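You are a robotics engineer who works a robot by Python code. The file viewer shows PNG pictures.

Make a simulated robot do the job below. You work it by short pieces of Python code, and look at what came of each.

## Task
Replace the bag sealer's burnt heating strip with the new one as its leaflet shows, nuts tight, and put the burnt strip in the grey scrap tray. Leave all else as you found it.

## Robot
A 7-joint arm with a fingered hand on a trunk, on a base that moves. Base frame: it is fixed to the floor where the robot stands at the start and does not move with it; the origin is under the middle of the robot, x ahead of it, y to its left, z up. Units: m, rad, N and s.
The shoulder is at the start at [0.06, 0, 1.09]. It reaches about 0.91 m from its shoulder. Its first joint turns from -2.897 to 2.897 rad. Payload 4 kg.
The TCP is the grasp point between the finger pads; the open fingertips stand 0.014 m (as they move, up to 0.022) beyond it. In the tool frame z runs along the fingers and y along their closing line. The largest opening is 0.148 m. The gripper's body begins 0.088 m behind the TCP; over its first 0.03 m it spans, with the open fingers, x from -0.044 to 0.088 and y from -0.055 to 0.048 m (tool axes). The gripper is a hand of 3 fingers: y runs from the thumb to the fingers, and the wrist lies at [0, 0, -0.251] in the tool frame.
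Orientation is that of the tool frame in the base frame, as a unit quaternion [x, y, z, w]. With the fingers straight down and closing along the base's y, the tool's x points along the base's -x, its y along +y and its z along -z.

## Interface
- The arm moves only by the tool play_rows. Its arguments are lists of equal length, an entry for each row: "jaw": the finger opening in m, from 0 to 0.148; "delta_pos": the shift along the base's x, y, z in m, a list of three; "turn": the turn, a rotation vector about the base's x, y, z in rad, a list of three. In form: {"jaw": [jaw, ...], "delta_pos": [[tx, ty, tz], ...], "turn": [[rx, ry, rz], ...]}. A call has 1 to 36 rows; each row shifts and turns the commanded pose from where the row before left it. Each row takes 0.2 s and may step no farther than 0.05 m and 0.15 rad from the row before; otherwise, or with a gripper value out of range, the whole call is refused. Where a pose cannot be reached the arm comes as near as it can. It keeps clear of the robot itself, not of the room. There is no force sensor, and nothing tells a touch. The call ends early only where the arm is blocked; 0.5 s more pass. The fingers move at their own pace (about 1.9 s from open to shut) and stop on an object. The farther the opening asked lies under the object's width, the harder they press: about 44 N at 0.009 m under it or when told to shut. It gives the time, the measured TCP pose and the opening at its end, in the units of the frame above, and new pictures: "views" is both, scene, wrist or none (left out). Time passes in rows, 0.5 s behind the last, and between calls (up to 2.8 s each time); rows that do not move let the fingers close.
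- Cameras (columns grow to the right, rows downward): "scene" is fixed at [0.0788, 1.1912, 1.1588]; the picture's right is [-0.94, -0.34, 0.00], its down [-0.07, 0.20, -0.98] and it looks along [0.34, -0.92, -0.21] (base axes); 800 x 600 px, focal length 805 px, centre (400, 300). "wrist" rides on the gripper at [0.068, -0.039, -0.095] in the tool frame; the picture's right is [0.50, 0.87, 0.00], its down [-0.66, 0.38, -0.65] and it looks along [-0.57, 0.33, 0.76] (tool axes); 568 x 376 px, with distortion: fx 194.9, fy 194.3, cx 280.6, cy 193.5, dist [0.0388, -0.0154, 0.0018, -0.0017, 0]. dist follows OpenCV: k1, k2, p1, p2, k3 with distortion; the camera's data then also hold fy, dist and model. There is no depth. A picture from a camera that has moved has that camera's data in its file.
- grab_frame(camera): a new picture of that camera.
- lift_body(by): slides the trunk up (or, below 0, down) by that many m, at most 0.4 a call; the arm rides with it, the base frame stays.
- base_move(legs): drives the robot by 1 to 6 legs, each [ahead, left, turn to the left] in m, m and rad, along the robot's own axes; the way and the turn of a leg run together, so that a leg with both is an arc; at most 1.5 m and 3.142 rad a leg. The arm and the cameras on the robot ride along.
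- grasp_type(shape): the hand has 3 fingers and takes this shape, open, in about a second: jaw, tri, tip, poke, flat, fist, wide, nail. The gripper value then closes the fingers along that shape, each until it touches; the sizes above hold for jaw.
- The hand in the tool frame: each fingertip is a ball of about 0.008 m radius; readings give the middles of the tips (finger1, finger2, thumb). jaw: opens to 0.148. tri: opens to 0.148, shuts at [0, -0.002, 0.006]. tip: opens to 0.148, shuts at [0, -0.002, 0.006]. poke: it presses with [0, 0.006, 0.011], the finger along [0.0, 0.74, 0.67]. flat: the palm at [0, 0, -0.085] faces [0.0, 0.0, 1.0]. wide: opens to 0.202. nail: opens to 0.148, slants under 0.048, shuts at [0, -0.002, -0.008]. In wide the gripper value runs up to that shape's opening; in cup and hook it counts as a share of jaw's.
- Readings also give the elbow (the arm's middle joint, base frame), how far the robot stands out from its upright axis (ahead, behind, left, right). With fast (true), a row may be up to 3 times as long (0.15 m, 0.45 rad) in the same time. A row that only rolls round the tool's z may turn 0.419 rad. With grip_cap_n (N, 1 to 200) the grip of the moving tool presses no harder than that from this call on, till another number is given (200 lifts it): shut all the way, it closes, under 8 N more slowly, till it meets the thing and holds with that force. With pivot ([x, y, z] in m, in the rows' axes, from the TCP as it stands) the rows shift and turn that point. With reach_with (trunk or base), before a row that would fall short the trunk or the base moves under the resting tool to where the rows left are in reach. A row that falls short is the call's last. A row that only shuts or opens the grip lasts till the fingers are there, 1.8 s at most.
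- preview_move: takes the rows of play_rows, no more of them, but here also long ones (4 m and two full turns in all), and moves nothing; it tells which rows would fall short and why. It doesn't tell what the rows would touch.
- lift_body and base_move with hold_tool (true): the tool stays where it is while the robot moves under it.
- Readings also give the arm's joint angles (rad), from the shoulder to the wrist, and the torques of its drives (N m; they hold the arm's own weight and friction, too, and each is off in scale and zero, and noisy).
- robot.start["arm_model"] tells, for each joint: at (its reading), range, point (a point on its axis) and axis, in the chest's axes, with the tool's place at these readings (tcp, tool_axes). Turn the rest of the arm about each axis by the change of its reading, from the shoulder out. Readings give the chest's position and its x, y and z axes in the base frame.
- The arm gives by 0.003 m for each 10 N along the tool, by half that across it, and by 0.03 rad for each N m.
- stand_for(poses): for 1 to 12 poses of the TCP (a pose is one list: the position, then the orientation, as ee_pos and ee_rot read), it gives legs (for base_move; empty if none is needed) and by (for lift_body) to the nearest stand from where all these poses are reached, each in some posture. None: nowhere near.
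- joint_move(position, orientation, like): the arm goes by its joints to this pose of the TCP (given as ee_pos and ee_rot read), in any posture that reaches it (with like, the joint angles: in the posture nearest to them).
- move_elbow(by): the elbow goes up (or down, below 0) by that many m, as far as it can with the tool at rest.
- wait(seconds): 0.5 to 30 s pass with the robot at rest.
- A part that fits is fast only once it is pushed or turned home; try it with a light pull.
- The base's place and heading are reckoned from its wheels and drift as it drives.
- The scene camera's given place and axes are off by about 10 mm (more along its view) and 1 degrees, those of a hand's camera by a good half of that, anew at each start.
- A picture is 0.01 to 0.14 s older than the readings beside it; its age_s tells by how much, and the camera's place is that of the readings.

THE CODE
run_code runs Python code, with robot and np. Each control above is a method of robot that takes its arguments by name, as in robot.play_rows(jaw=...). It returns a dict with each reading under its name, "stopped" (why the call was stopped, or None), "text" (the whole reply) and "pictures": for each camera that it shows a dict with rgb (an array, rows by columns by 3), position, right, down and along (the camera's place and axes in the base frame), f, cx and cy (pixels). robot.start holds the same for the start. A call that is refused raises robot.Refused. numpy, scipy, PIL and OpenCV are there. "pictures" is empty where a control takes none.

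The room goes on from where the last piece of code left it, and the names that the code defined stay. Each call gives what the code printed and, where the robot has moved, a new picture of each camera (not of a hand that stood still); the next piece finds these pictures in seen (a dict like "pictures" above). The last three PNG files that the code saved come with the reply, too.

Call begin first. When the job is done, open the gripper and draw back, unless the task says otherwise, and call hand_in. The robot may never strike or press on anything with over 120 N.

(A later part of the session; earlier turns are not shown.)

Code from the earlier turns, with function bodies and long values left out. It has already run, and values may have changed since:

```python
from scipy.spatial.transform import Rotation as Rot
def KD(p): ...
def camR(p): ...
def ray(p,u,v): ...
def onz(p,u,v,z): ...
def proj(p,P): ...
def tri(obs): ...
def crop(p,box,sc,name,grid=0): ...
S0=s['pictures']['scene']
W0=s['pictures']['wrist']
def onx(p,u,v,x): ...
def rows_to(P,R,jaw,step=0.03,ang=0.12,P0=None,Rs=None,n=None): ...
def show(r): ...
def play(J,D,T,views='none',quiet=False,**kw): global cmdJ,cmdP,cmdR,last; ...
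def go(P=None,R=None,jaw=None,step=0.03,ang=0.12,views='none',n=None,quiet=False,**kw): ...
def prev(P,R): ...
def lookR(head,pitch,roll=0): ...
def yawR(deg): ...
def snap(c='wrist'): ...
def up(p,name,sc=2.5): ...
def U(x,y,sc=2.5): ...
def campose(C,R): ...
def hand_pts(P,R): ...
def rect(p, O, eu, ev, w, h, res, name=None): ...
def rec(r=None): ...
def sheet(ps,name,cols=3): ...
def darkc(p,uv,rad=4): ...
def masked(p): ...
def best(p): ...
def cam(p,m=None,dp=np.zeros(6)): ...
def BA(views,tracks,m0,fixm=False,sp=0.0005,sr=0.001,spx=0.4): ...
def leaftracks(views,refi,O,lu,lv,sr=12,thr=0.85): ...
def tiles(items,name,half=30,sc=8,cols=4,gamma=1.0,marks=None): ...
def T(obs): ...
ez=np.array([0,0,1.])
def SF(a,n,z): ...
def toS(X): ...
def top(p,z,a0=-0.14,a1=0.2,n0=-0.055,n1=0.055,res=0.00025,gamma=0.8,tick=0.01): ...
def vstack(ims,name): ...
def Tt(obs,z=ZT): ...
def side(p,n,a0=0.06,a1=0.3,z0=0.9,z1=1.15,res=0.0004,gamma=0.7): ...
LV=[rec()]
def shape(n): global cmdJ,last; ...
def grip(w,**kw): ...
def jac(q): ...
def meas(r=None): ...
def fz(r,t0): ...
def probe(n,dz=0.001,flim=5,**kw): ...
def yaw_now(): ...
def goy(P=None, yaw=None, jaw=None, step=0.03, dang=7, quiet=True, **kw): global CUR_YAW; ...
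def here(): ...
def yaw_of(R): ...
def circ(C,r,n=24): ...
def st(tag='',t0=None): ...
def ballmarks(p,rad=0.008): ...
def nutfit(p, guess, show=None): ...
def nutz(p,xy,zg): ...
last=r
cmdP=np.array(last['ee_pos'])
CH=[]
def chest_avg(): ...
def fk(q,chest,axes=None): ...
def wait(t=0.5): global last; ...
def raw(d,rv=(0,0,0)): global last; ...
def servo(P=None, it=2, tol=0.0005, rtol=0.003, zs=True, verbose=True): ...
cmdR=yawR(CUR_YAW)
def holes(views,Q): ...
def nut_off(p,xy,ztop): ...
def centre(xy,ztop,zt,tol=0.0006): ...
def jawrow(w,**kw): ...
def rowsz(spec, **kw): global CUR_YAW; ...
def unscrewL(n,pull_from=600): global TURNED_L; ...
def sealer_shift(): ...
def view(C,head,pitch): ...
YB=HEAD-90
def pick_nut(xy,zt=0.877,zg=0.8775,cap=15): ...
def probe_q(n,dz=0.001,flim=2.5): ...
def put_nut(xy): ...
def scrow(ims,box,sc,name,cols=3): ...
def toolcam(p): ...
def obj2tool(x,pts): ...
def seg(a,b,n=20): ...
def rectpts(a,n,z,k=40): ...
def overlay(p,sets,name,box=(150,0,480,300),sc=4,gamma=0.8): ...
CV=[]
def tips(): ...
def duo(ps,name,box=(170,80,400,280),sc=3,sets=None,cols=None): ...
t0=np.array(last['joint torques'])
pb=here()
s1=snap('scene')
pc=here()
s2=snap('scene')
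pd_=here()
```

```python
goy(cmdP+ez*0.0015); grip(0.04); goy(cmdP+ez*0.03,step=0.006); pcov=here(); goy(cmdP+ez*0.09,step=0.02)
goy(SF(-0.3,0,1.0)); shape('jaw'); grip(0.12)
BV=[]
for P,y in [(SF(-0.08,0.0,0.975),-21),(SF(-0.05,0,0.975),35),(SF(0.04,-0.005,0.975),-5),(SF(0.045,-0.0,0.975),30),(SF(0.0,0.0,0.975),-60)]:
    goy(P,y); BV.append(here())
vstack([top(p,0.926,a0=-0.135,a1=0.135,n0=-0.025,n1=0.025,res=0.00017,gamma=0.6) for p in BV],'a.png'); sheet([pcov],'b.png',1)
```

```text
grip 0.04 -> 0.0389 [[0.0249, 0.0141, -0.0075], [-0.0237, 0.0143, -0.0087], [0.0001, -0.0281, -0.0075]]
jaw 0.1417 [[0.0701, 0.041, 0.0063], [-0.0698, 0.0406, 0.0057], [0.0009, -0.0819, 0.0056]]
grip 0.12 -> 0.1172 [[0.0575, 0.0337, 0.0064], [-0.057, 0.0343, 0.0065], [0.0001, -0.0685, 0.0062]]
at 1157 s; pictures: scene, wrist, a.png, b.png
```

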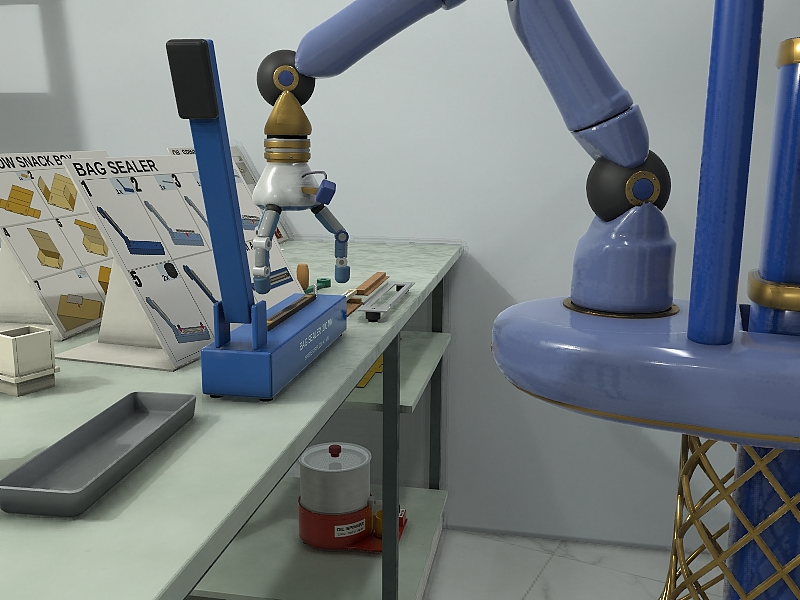

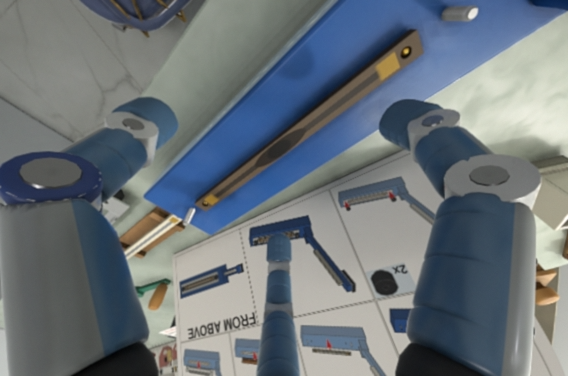

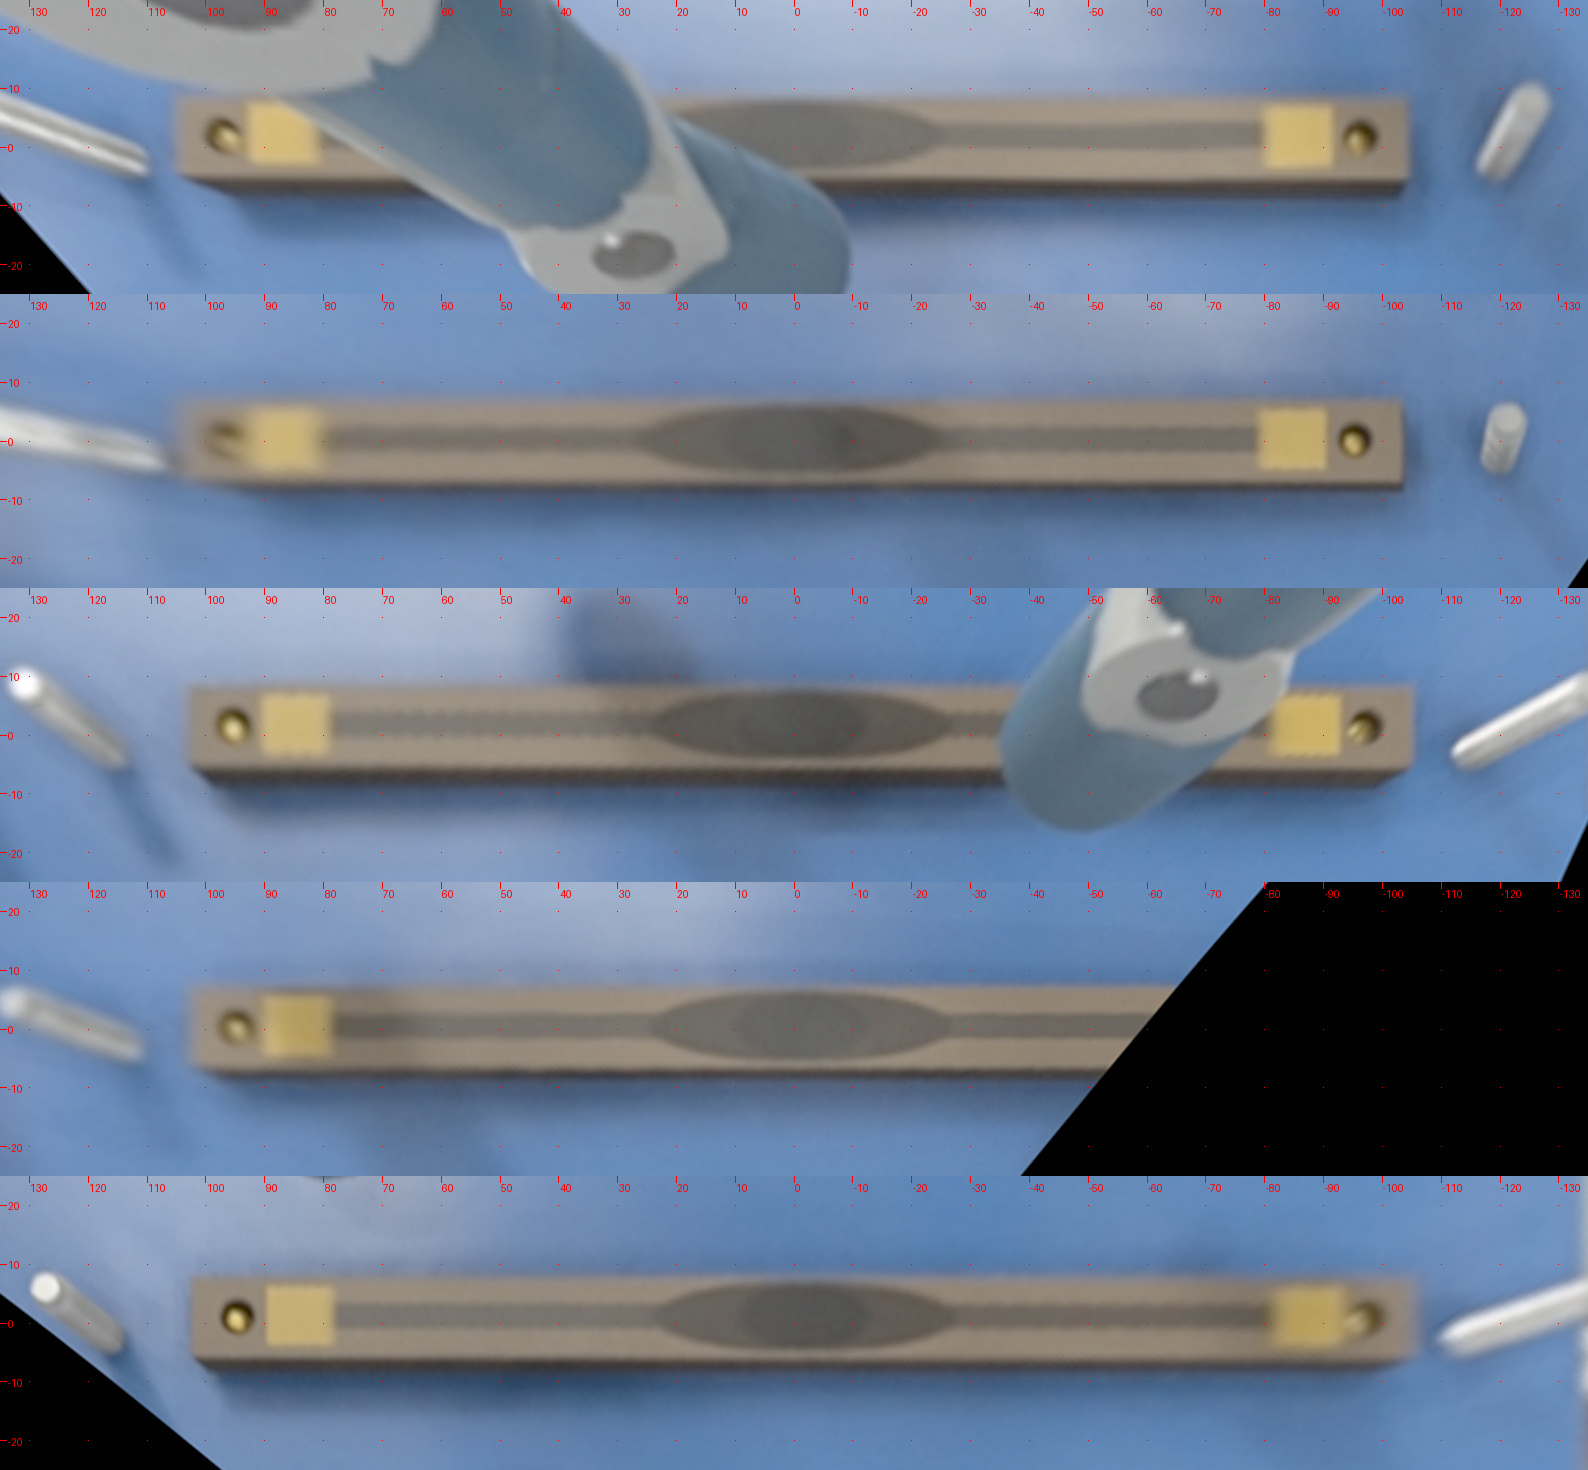

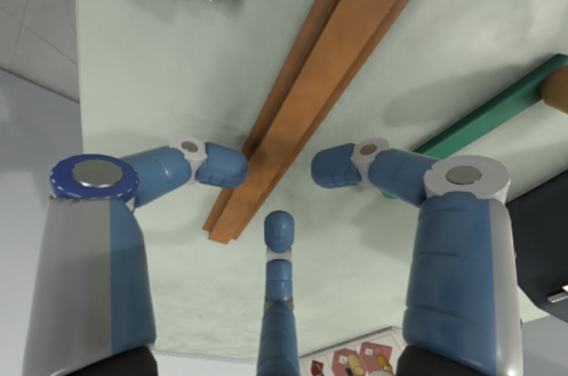

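```python
Z=0.926
hl=Tt([(BV[0],96.6,2.0),(BV[1],96.3,0),(BV[2],95.3,1.2),(BV[3],94.7,0.3),(BV[4],94.7,0.8)],Z); hr=Tt([(BV[0],-96.1,1.7),(BV[1],-95.2,0),(BV[2],-96.9,1.2),(BV[4],-96.8,0.6)],Z)
print(hl,hr)
print('stud L',Tt([(BV[2],130.7,8.8),(BV[3],132.7,4.5),(BV[4],127.3,6.0)],Z),'stud R',Tt([(BV[0],-125.2,8),(BV[1],-121.2,3.8)],Z))
goy(SF(0,0.004,0.99),YB); shape('nail'); grip(0.033)
goy(SF(0,0.0045,0.94),step=0.01); p=servo(SF(-0.0003,0.0048,0.926),it=1); t0=np.array(last['joint torques'])
probe(10,flim=6); print(tips())
grip(0.017,grip_cap_n=10); st('grip',t0); print(tips())
pb=here(); s1=snap('scene')
goy(cmdP+ez*0.006,step=0.002); st('lift',t0); print(tips()); pc=here(); s2=snap('scene')
scrow([s1,s2],(235,260,345,345),7,'b.png',2); duo([pb,pc],'a.png')
```

```text
(array([ 93.9,   0. , 927.8]), [0.0009, 0.0006, 0.0004, 0.0006, 0.0001]) (array([-95.5,   0.1, 927.6]), [0.0007, 0.0006, 0.0002, 0.0003])
stud L (array([119.3,  -0.2, 939.9]), [0.0006, 0.0007, 0.0001]) stud R (array([-119.6,   -2. ,  943.1]), [0.0001, 0.0001])
nail 0.1444 [[0.0712, 0.0411, 0.0055], [-0.0716, 0.0415, 0.0057], [-0.0005, -0.0826, 0.0067]]
grip 0.033 -> 0.0334 [[0.0208, 0.0117, -0.0079], [-0.0204, 0.0121, -0.0077], [-0.0005, -0.0249, -0.0081]]
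servo res mm [-0.2 -0.6  0.8] rot [-0.0009 -0.0009  0.0004]
cmdz 925.0 z 924.9 d -0.1 Fz -0.0 [-0.2, -16.06, -0.01, -4.98, 0.02, 0.04, 0.02] tipz [-7.9, -7.7, -8.1]
cmdz 924.0 z 924.8 d 0.8 Fz -0.7 [-0.41, -15.59, 0.01, -5.31, 0.03, 0.01, 0.05] tipz [-7.9, -7.7, -8.1]
cmdz 923.0 z 923.3 d 0.3 Fz 0.5 [-0.28, -15.95, -0.12, -4.82, 0.03, 0.02, 0.01] tipz [-7.9, -7.7, -8.1]
cmdz 922.0 z 921.4 d -0.6 Fz 0.3 [-0.21, -15.84, -0.02, -4.9, 0.01, 0.04, 0.02] tipz [-7.9, -7.7, -8.1]
cmdz 921.0 z 921.3 d 0.3 Fz -0.9 [-0.34, -15.77, 0.0, -5.35, 0.0, 0.0, 0.05] tipz [-7.9, -7.7, -8.1]
cmdz 920.0 z 920.7 d 0.7 Fz -0.0 [-0.12, -15.73, -0.03, -5.05, 0.03, 0.13, 0.01] tipz [-7.9, -7.7, -8.1]
cmdz 919.0 z 919.9 d 0.9 Fz 2.3 [-0.34, -14.95, 0.05, -4.37, 0.02, 0.15, 0.05] tipz [-7.9, -7.7, -8.1]
cmdz 918.0 z 919.6 d 1.6 Fz 4.4 [0.19, -13.77, -0.26, -3.85, -0.12, 0.05, 0.01] tipz [-7.9, -7.7, -8.3]
cmdz 917.0 z 919.4 d 2.4 Fz 4.7 [-0.37, -12.91, -0.01, -3.92, 0.01, 0.1, 0.03] tipz [-9.1, -9.6, -9.3]
cmdz 916.0 z 919.8 d 3.8 Fz 5.8 [-0.25, -12.78, -0.07, -3.56, -0.01, 0.01, 0.01] tipz [-7.4, -8.0, -8.8]
[[20.9, 12.5, -7.4], [-21.2, 12.1, -8.0], [0.6, -24.5, -8.8]]
grip 0.017 -> 0.0218 [[0.0113, 0.0084, -0.012], [-0.0099, 0.0084, -0.0114], [0.0007, -0.0176, -0.0095]]
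grip yaw -79.7/-79.6 S [ -1.    4.9 917.4] d [ 0.2 -0.7  1.4] w 0.0218 tau [-0.11, -15.33, -0.26, -4.64, -0.05, -0.16, 0.03] Fz 1.1 tr [14.1, 13.0, 17.6] tz [-12.0, -11.4, -9.5]
[[11.3, 8.4, -12.0], [-9.9, 8.4, -11.4], [0.7, -17.6, -9.5]]
lift yaw -79.7/-79.6 S [ -0.7   5.4 922. ] d [ 0.6 -0.2 -0. ] w 0.0185 tau [-0.3, -16.19, -0.12, -5.26, 0.03, 0.09, 0.02] Fz -1.1 tr [13.4, 13.7, 18.7] tz [-9.9, -9.6, -9.2]
[[10.8, 8.0, -9.9], [-11.0, 8.2, -9.6], [0.4, -18.7, -9.2]]
at 1174 s; pictures: scene, wrist, b.png, a.png
```

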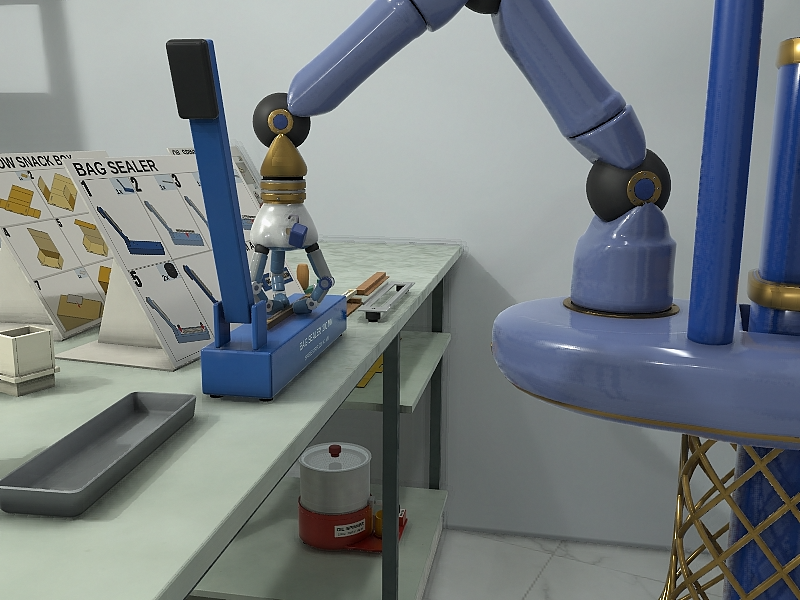

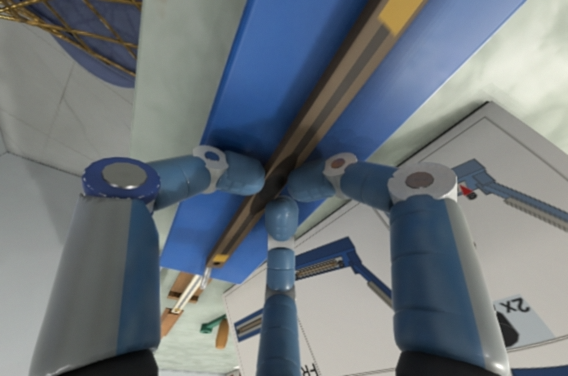

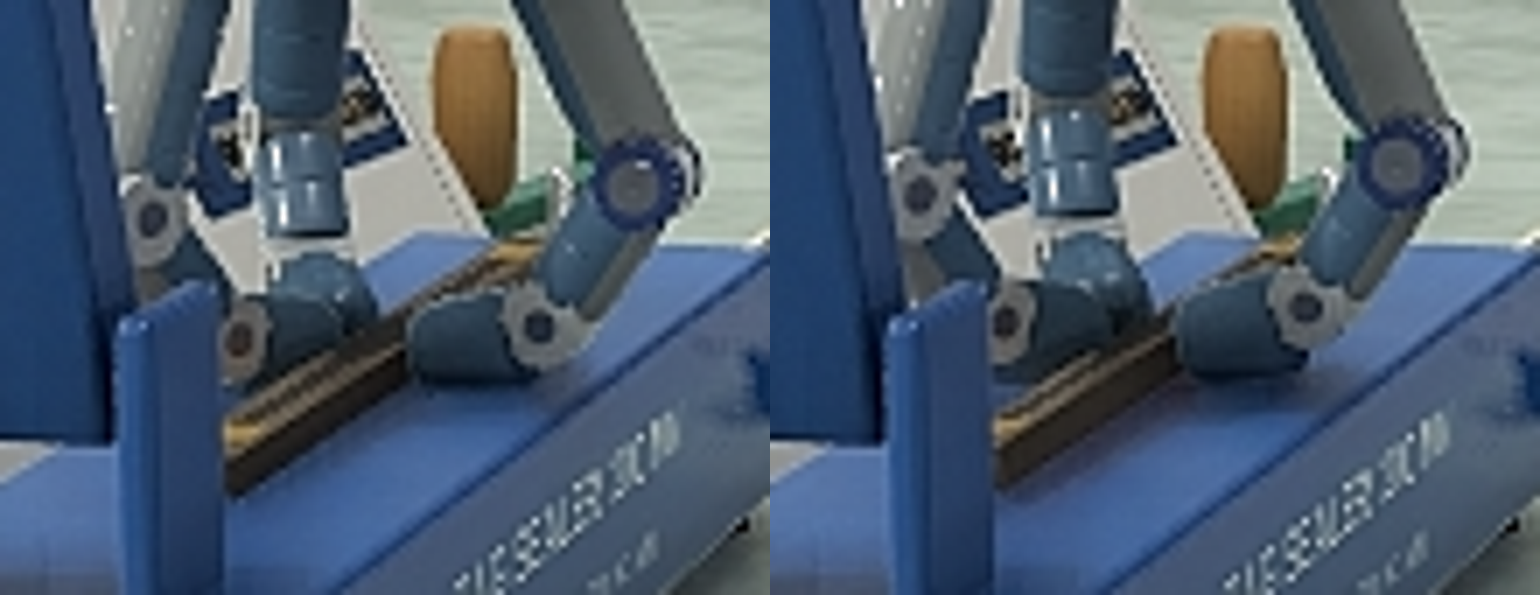

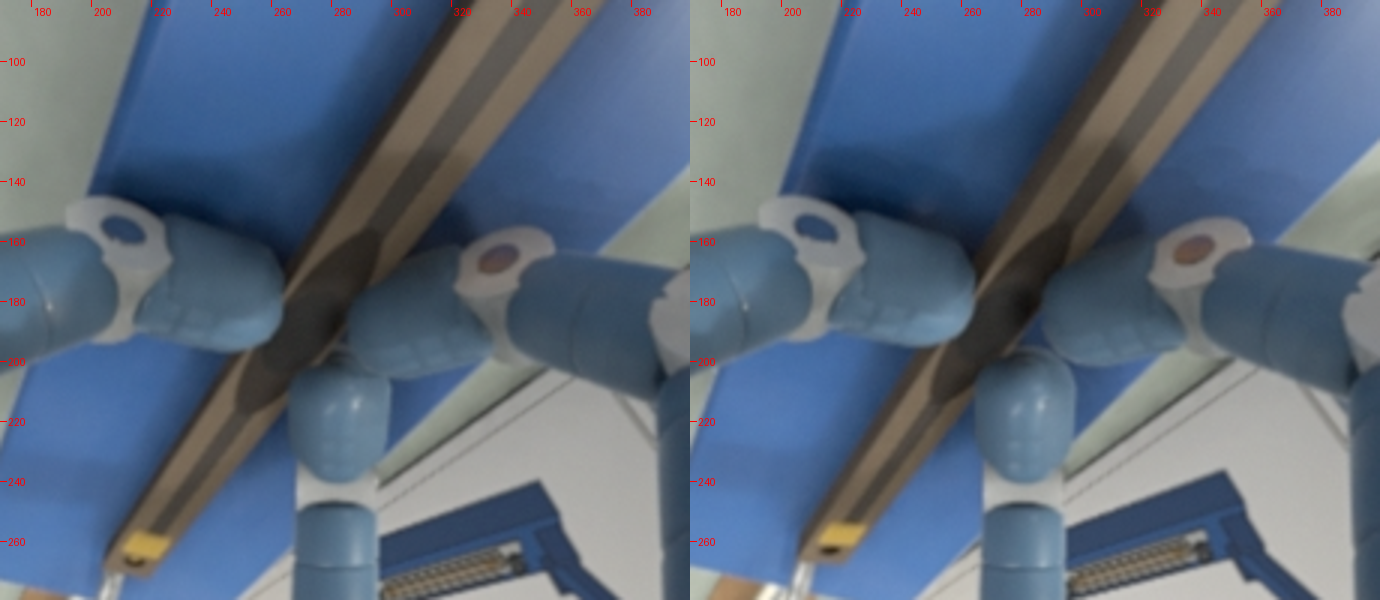

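```python
grip(0.0135,grip_cap_n=10); print(tips()); ss=[];ps=[]
for i in range(4):
    goy(cmdP+ez*0.003,step=0.001); st('lift',t0); ps.append(here()); ss.append(snap('scene'))
scrow(ss,(235,260,345,345),6,'b.png',2); duo(ps,'a.png',box=(170,0,420,290),sc=2,cols=4)
```

```text
grip 0.0135 -> 0.0136 [[0.0082, 0.0076, -0.0101], [-0.0067, 0.0076, -0.0103], [0.0003, -0.0181, -0.0078]]
[[8.2, 7.6, -10.1], [-6.7, 7.6, -10.3], [0.3, -18.1, -7.8]]
lift yaw -79.7/-79.6 S [ -1.6   5.7 924.1] d [ 1.1 -1.1 -0.9] w 0.0146 tau [-0.33, -16.51, -0.11, -5.36, 0.01, 0.14, 0.04] Fz -1.5 tr [13.0, 12.3, 17.8] tz [-9.2, -9.6, -7.4]
lift yaw -79.7/-79.6 S [ -0.4   6.  928. ] d [ 1.2  0.1 -0. ] w 0.0148 tau [-0.3, -15.78, -0.01, -5.26, 0.02, 0.09, 0.03] Fz -0.9 tr [13.2, 12.9, 17.8] tz [-9.4, -8.9, -7.4]
lift yaw -79.7/-79.6 S [ -1.5   6.1 930.8] d [ 1.5 -0.9 -0.2] w 0.0142 tau [0.16, -16.15, 0.08, -5.34, 0.04, 0.17, 0.01] Fz -1.3 tr [13.2, 12.9, 17.8] tz [-9.4, -8.9, -7.4]
lift yaw -79.7/-79.6 S [ -0.9   6.1 934.1] d [ 1.4 -0.4  0.1] w 0.0142 tau [-0.36, -16.41, -0.08, -5.35, 0.02, 0.14, 0.02] Fz -1.4 tr [13.2, 12.9, 17.8] tz [-9.4, -8.9, -7.4]
at 1182 s; pictures: scene, wrist, b.png, a.png
```

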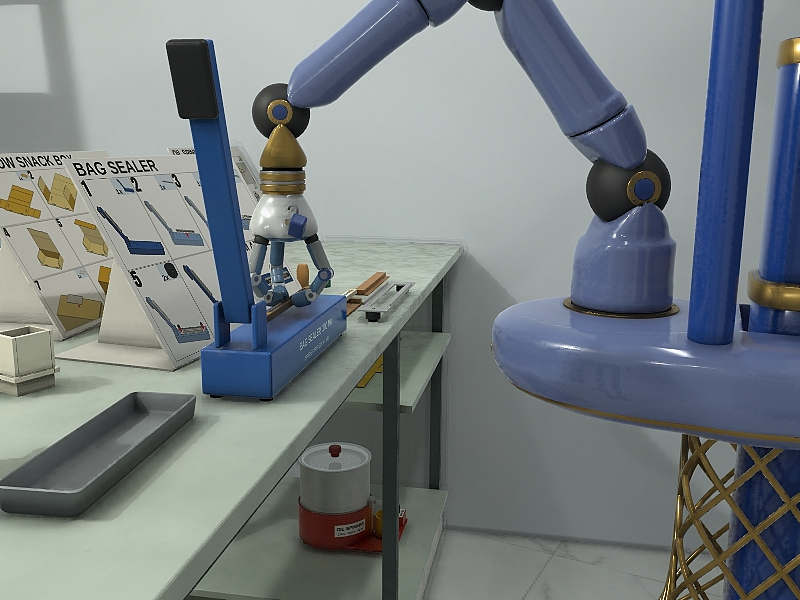

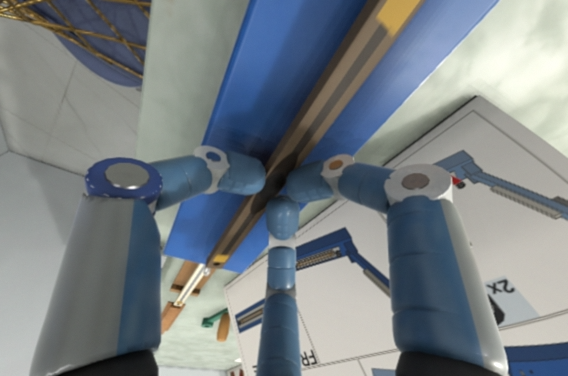

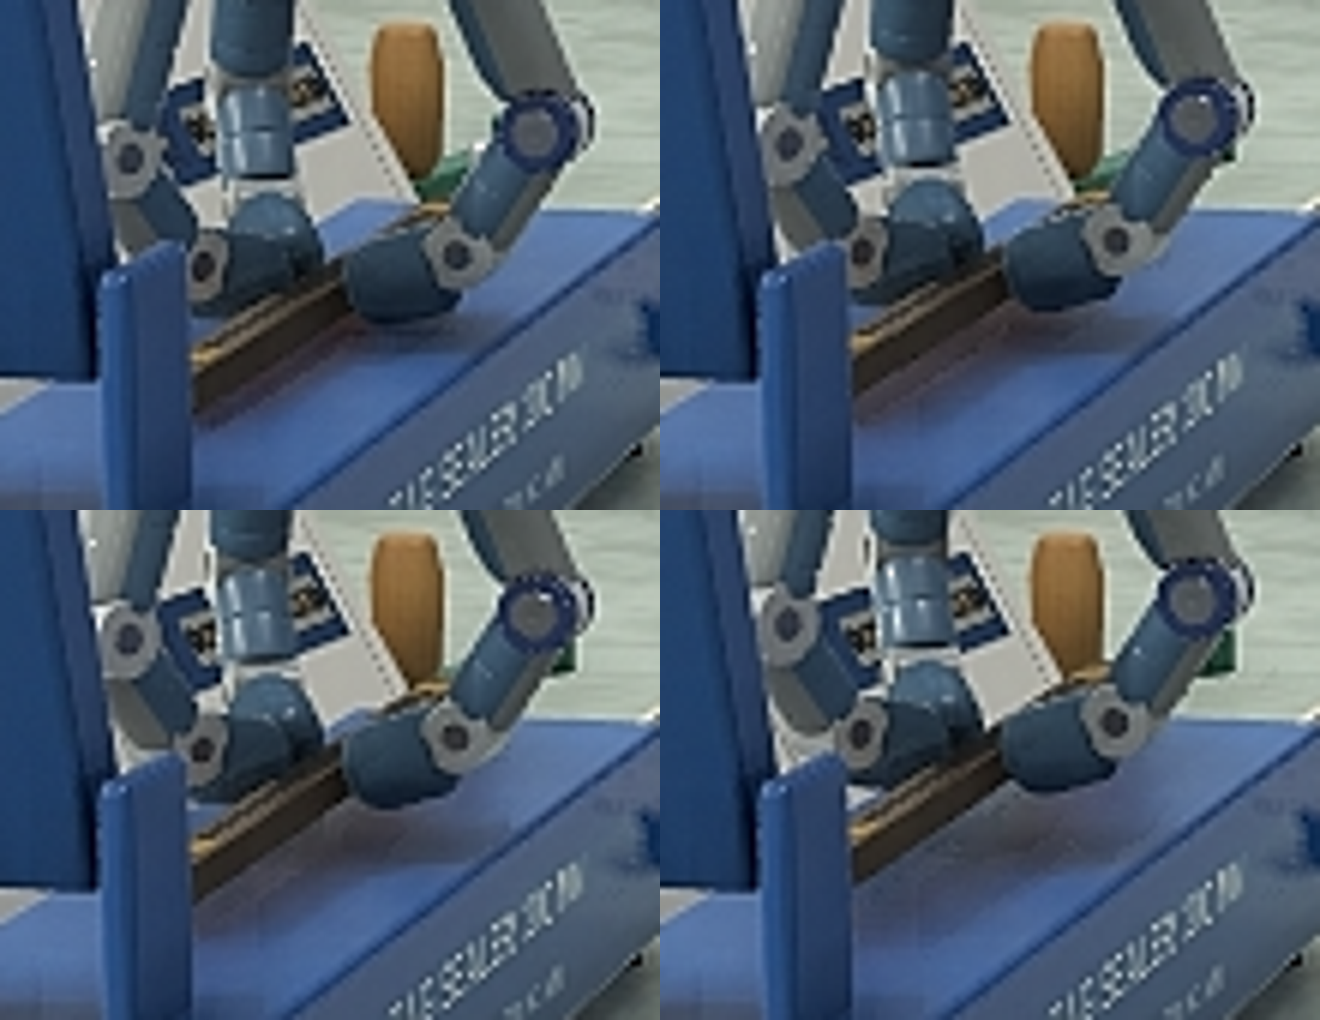

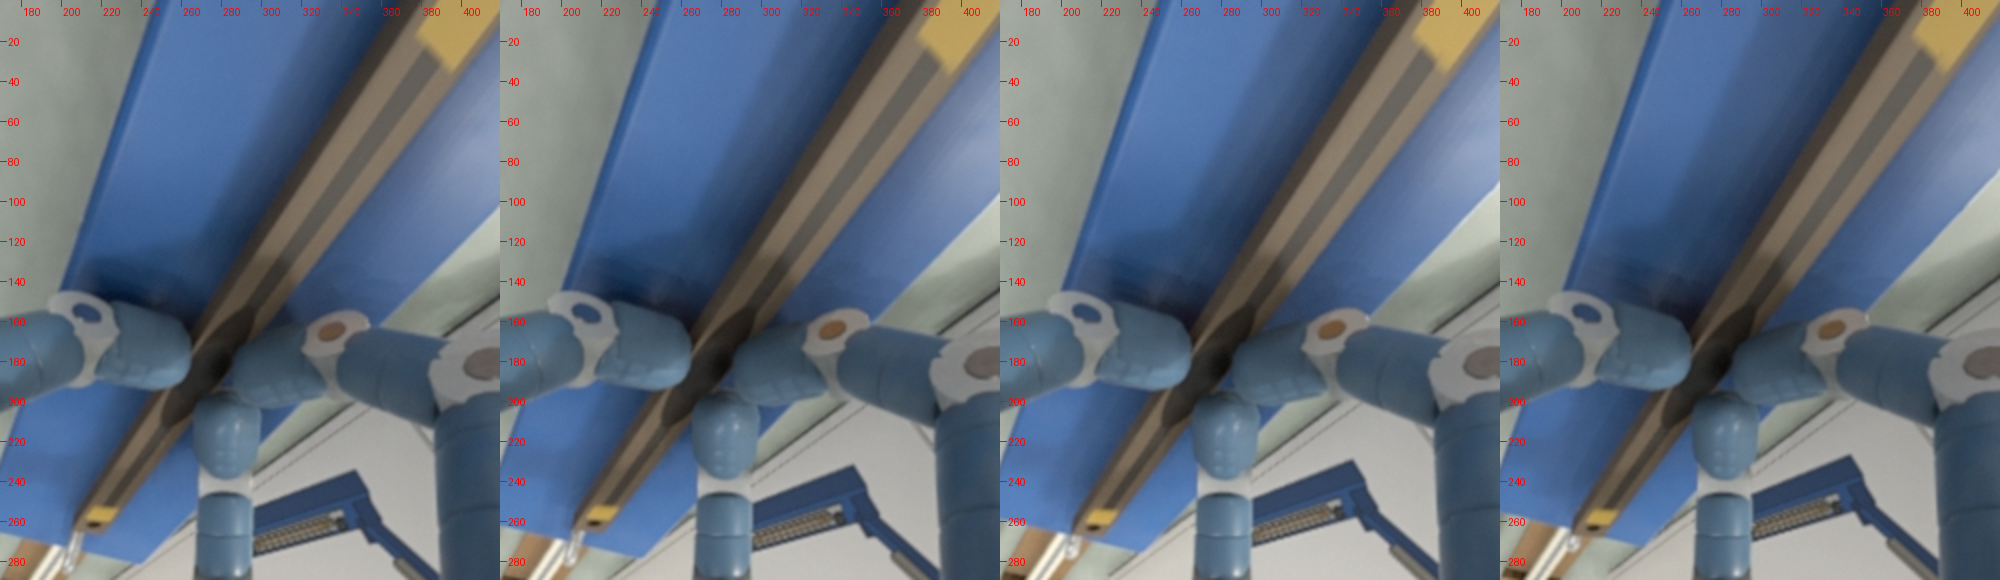

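```python
goy(cmdP+ez*0.03,step=0.004); print(tips())
print('bin',onz(W0,500,90,0.0),onz(W0,500,55,0.0),'cab',onz(W0,505,100,0.0),onz(W0,480,130,0.0),'legs',onz(W0,322,152,0.0),onz(W0,312,168,0))
vstack([top(p,0.885,a0=0.2,a1=0.6,n0=-0.05,n1=0.16,res=0.0005,tick=0.02,gamma=0.7) for p in (LV[0],LV[1],CV[3],BV[2])],'a.png')
for n,(u,v) in dict(t1=(134,392),t2=(197,395),t3=(79,491),t4=(-3,484)).items(): print(n,toS(onz(S0,u,v,0.88)))
print(toS(onz(S0,272,352,0.916)),toS(onz(S0,201,349,0.916)))
```

```text
[[10.3, 8.2, -9.4], [-10.2, 8.5, -9.8], [0.3, -17.8, -7.4]]
bin [-0.3696  1.4271  0.    ] [-0.4496  1.255   0.    ] cab [-0.3582  1.5072  0.    ] [-0.1961  1.5702  0.    ] legs [0.3971 0.8377 0.    ] [0.5329 0.8552 0.    ]
t1 [0.2614 0.0823 0.88  ]
t2 [0.2591 0.012  0.88  ]
t3 [0.49   0.0083 0.88  ]
t4 [0.4897 0.0794 0.88  ]
[ 0.2081 -0.0547  0.916 ] [0.2099 0.0268 0.916 ]
at 1184 s; pictures: scene, wrist, a.png
```

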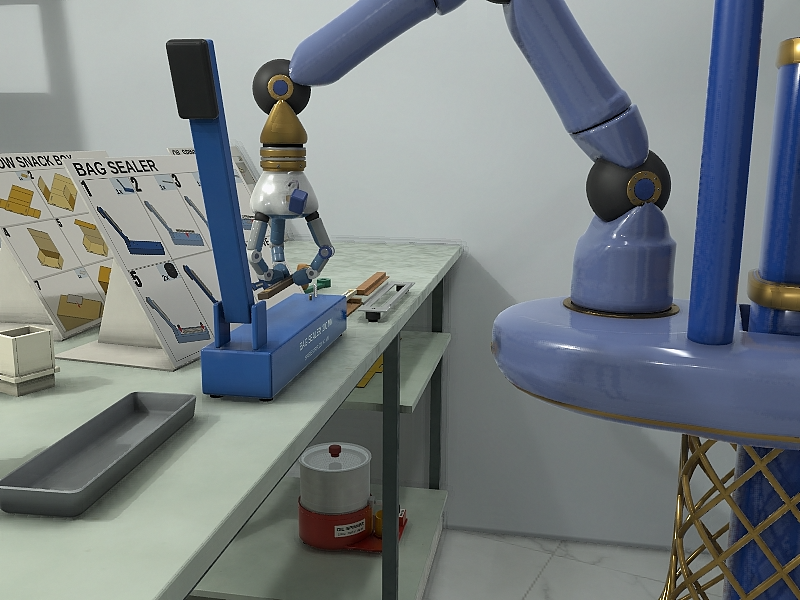

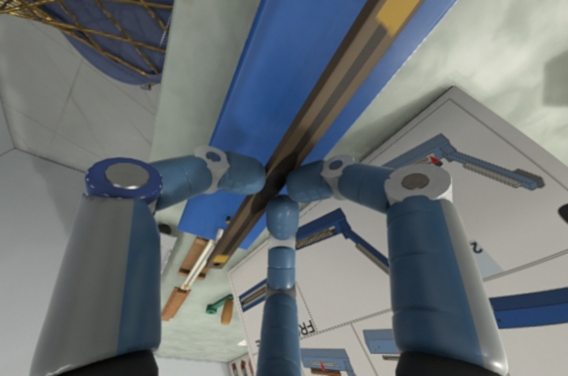

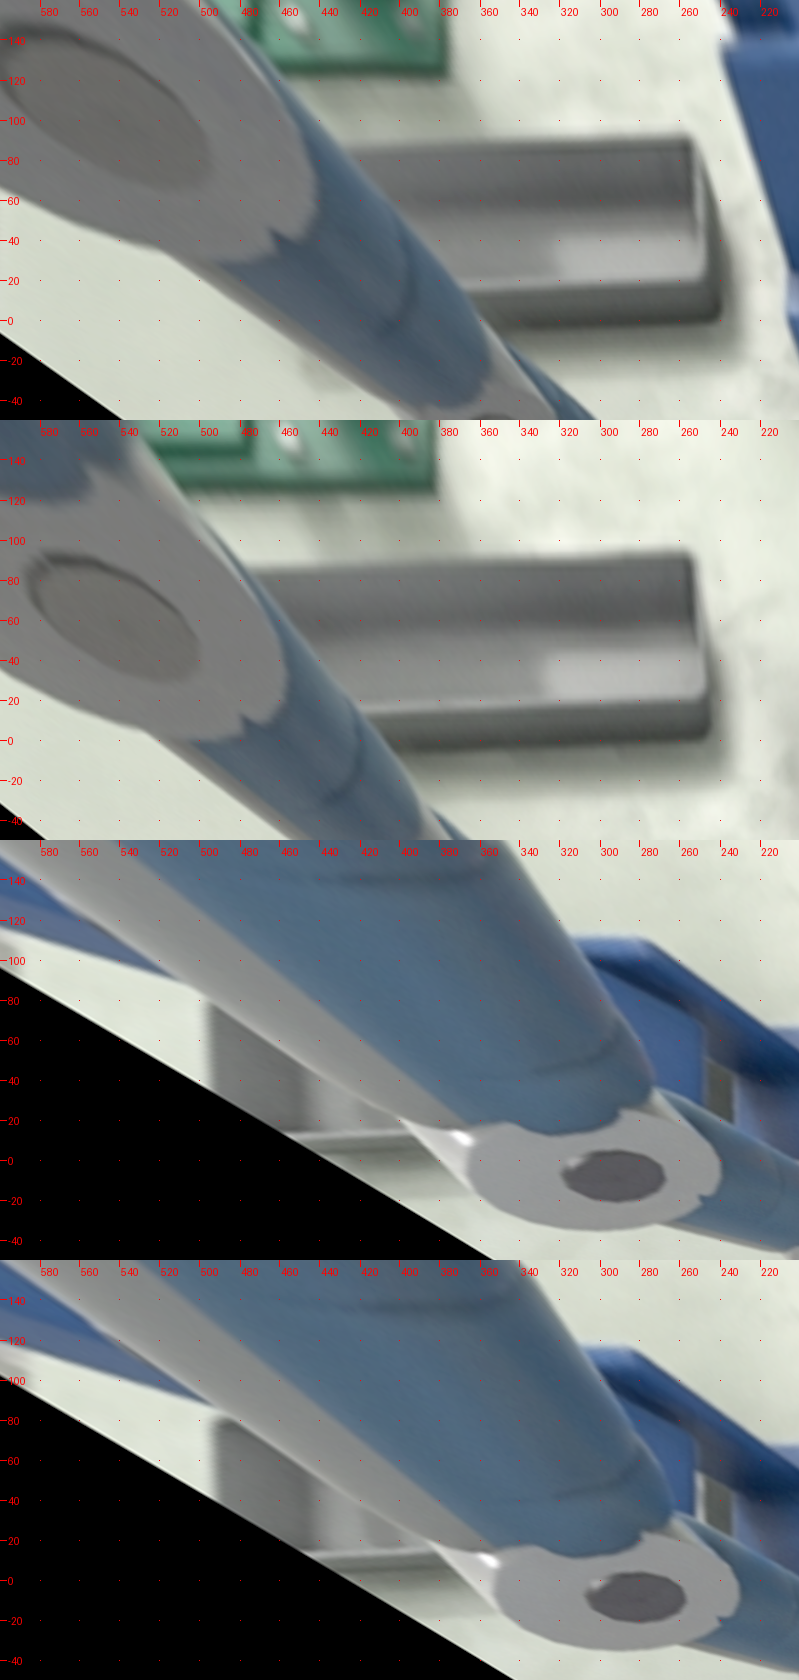

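```python
BASE_WORK=last['robot x, y, heading']; print(BASE_WORK)
r=robot.base_move(legs=[[-0.064,0.36,0.0]],hold_tool=True); last=r; print(r['text'])
CH.clear(); wait(1); CHEAD=float(np.arctan2(last['chest axes'][0][1],last['chest axes'][0][0])); p=here(); print(np.round((p['bP']-cmdP)*1e3,1),(p['bR']*cmdR.inv()).as_rotvec(),tips())
```

```text
[0.1218, 0.0265, 0.006]
clock: 1191.8
ee_pos: [0.5991, 0.2552, 0.9638]
ee_rot: [0.639, 0.769, 0.0, 0.0]
grip_width: 0.0142
shape: nail
fingertips: [[0.0103, 0.0082, -0.0094], [-0.0102, 0.0085, -0.0098], [0.0003, -0.0178, -0.0074]]
joint angles: [0.161, 0.562, -0.178, 1.58, 0.112, 1.007, -0.55]
joint torques: [-0.33, -17.11, -0.55, -5.54, 0.01, 0.14, 0.01]
elbow: [0.3243, 0.3559, 1.3572]
trunk travel left (down, up): [-0.526, 0.064]
robot x, y, heading: [0.0573, 0.3962, 0.005]
stands out: [0.593, 0.299, 0.341, 0.297]
chest position: [0.0577, 0.3959, 1.0905]
chest axes: [[1.0, 0.0051, -0.0003], [-0.0051, 1.0, 0.0002], [0.0003, -0.0002, 1.0]]
[ 1.7  7.3 -0.1] [ 0.     -0.0019  0.0033] [[10.3, 8.2, -9.4], [-10.2, 8.5, -9.8], [0.3, -17.8, -7.4]]
at 1193 s; pictures: scene, wrist
```

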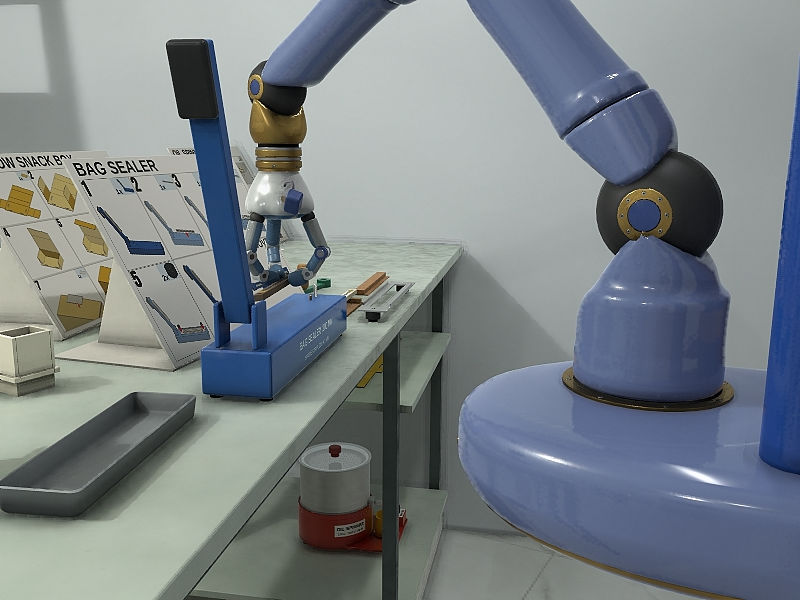

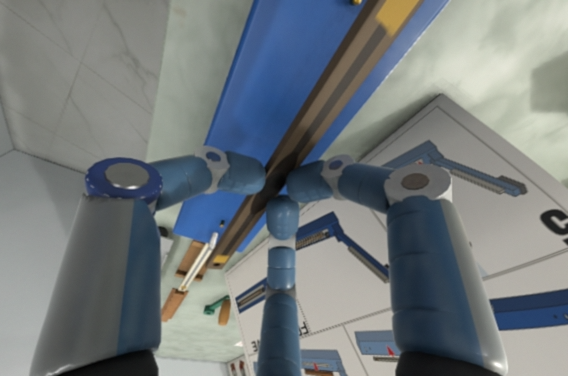

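```python
print('right pin at',np.round(toS(onz(cam(p),222,222,0.924))*1e3,1),'left pin',np.round(toS(onz(cam(p),355,1,0.924))*1e3,1))
cmdP=p['bP'].copy()
goy(SF(0.0,-0.092,0.955),step=0.01)
goy(SF(0.12,-0.092,0.955),step=0.01); s1=snap('scene')
goy(SF(0.372,-0.092,0.945),step=0.01); print(tips(),last['elbow'])
p=here(); sheet([p],'a.png',1); scrow([s1],(150,0,450,400),2,'b.png',1)
```

```text
right pin at [-93.8  -1.1 924. ] left pin [ 93.   -0.5 924. ]
[[10.3, 8.2, -9.4], [-9.0, 7.3, -10.8], [0.3, -17.8, -7.4]] [0.2236, 0.4564, 1.4058]
at 1205 s; pictures: scene, wrist, a.png, b.png
```

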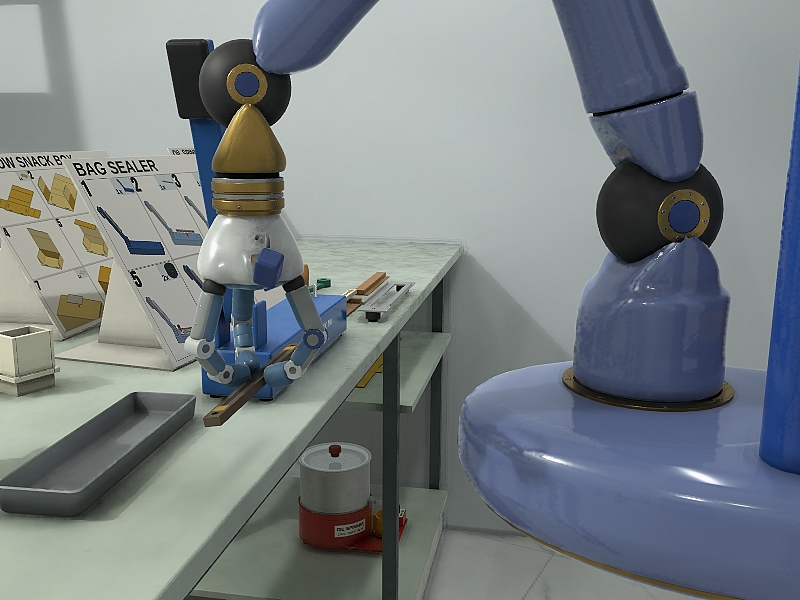

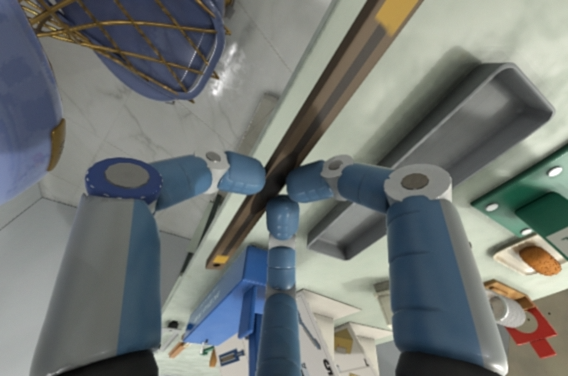

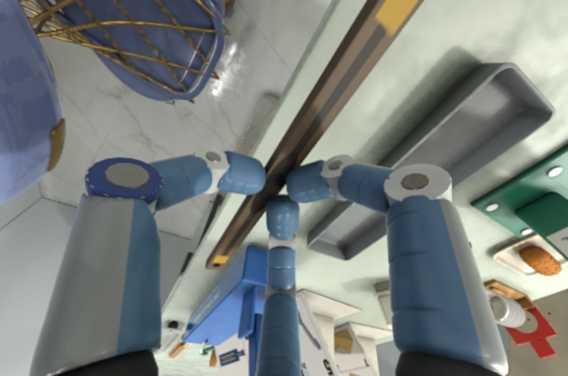

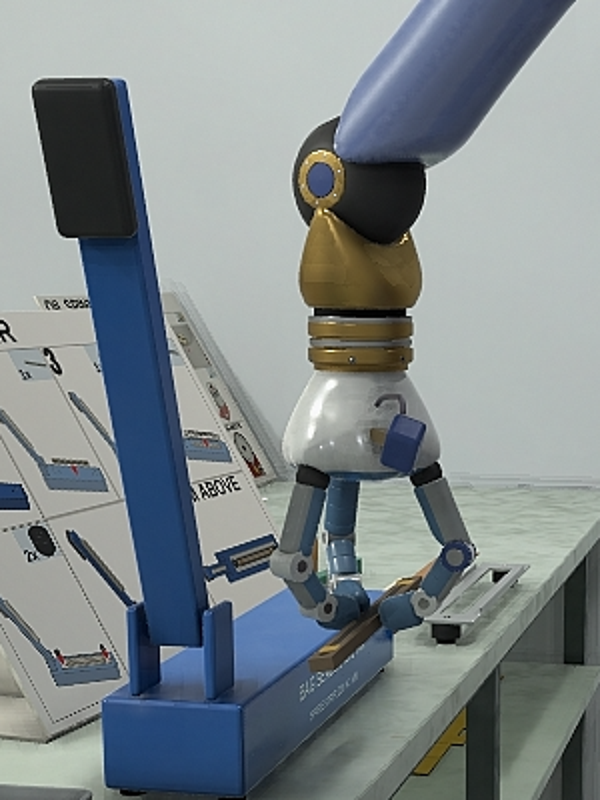

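```python
for n_,(u,v) in dict(nl=(487,64),fl=(553,112),nr=(308,246)).items(): print(n_,np.round(toS(onz(cam(p),u,v,0.885))*1e3))
goy(SF(0.374,-0.06,0.908),YB+2.2,step=0.008); goy(SF(0.374,0.0,0.905),step=0.008); s1=snap('scene'); st('mid')
goy(SF(0.373,0.062,0.905),step=0.008); p=here(); st('over'); print(tips())
TRAY=rectpts(0.12,0.0355,0); Rz=Rot.from_euler('z',2.2,degrees=True); TRAYW=np.array([SF(0.372+q[0],0.052+q[1]-0.038*q[0],0.885) for q in TRAY])
_=overlay(p,[(cam(p),TRAYW,'lime')],'a.png',box=(100,0,540,330),sc=2); scrow([s1,snap('scene')],(0,0,400,560),2,'b.png',2)
```

```text
nl [481.  -3. 885.]
fl [492.  73. 885.]
nr [255.  18. 885.]
mid yaw -77.5/-77.6 S [370.8  -1.5 905.8] d [-0.9 -3.4  0.8] w 0.0142 tau [-0.51, -15.51, 0.19, -5.28, -0.05, 0.01, 0.03]  tr [13.2, 11.6, 17.8] tz [-9.4, -10.8, -7.4]
over yaw -77.5/-77.6 S [370.9  61.5 903.7] d [-0.1 -2.1 -1.3] w 0.0142 tau [-0.27, -18.8, 0.46, -5.13, 0.02, 0.04, 0.03]  tr [13.2, 11.6, 17.8] tz [-9.4, -10.8, -7.4]
[[10.3, 8.2, -9.4], [-9.0, 7.3, -10.8], [0.3, -17.8, -7.4]]
at 1211 s; pictures: scene, wrist, a.png, b.png
```

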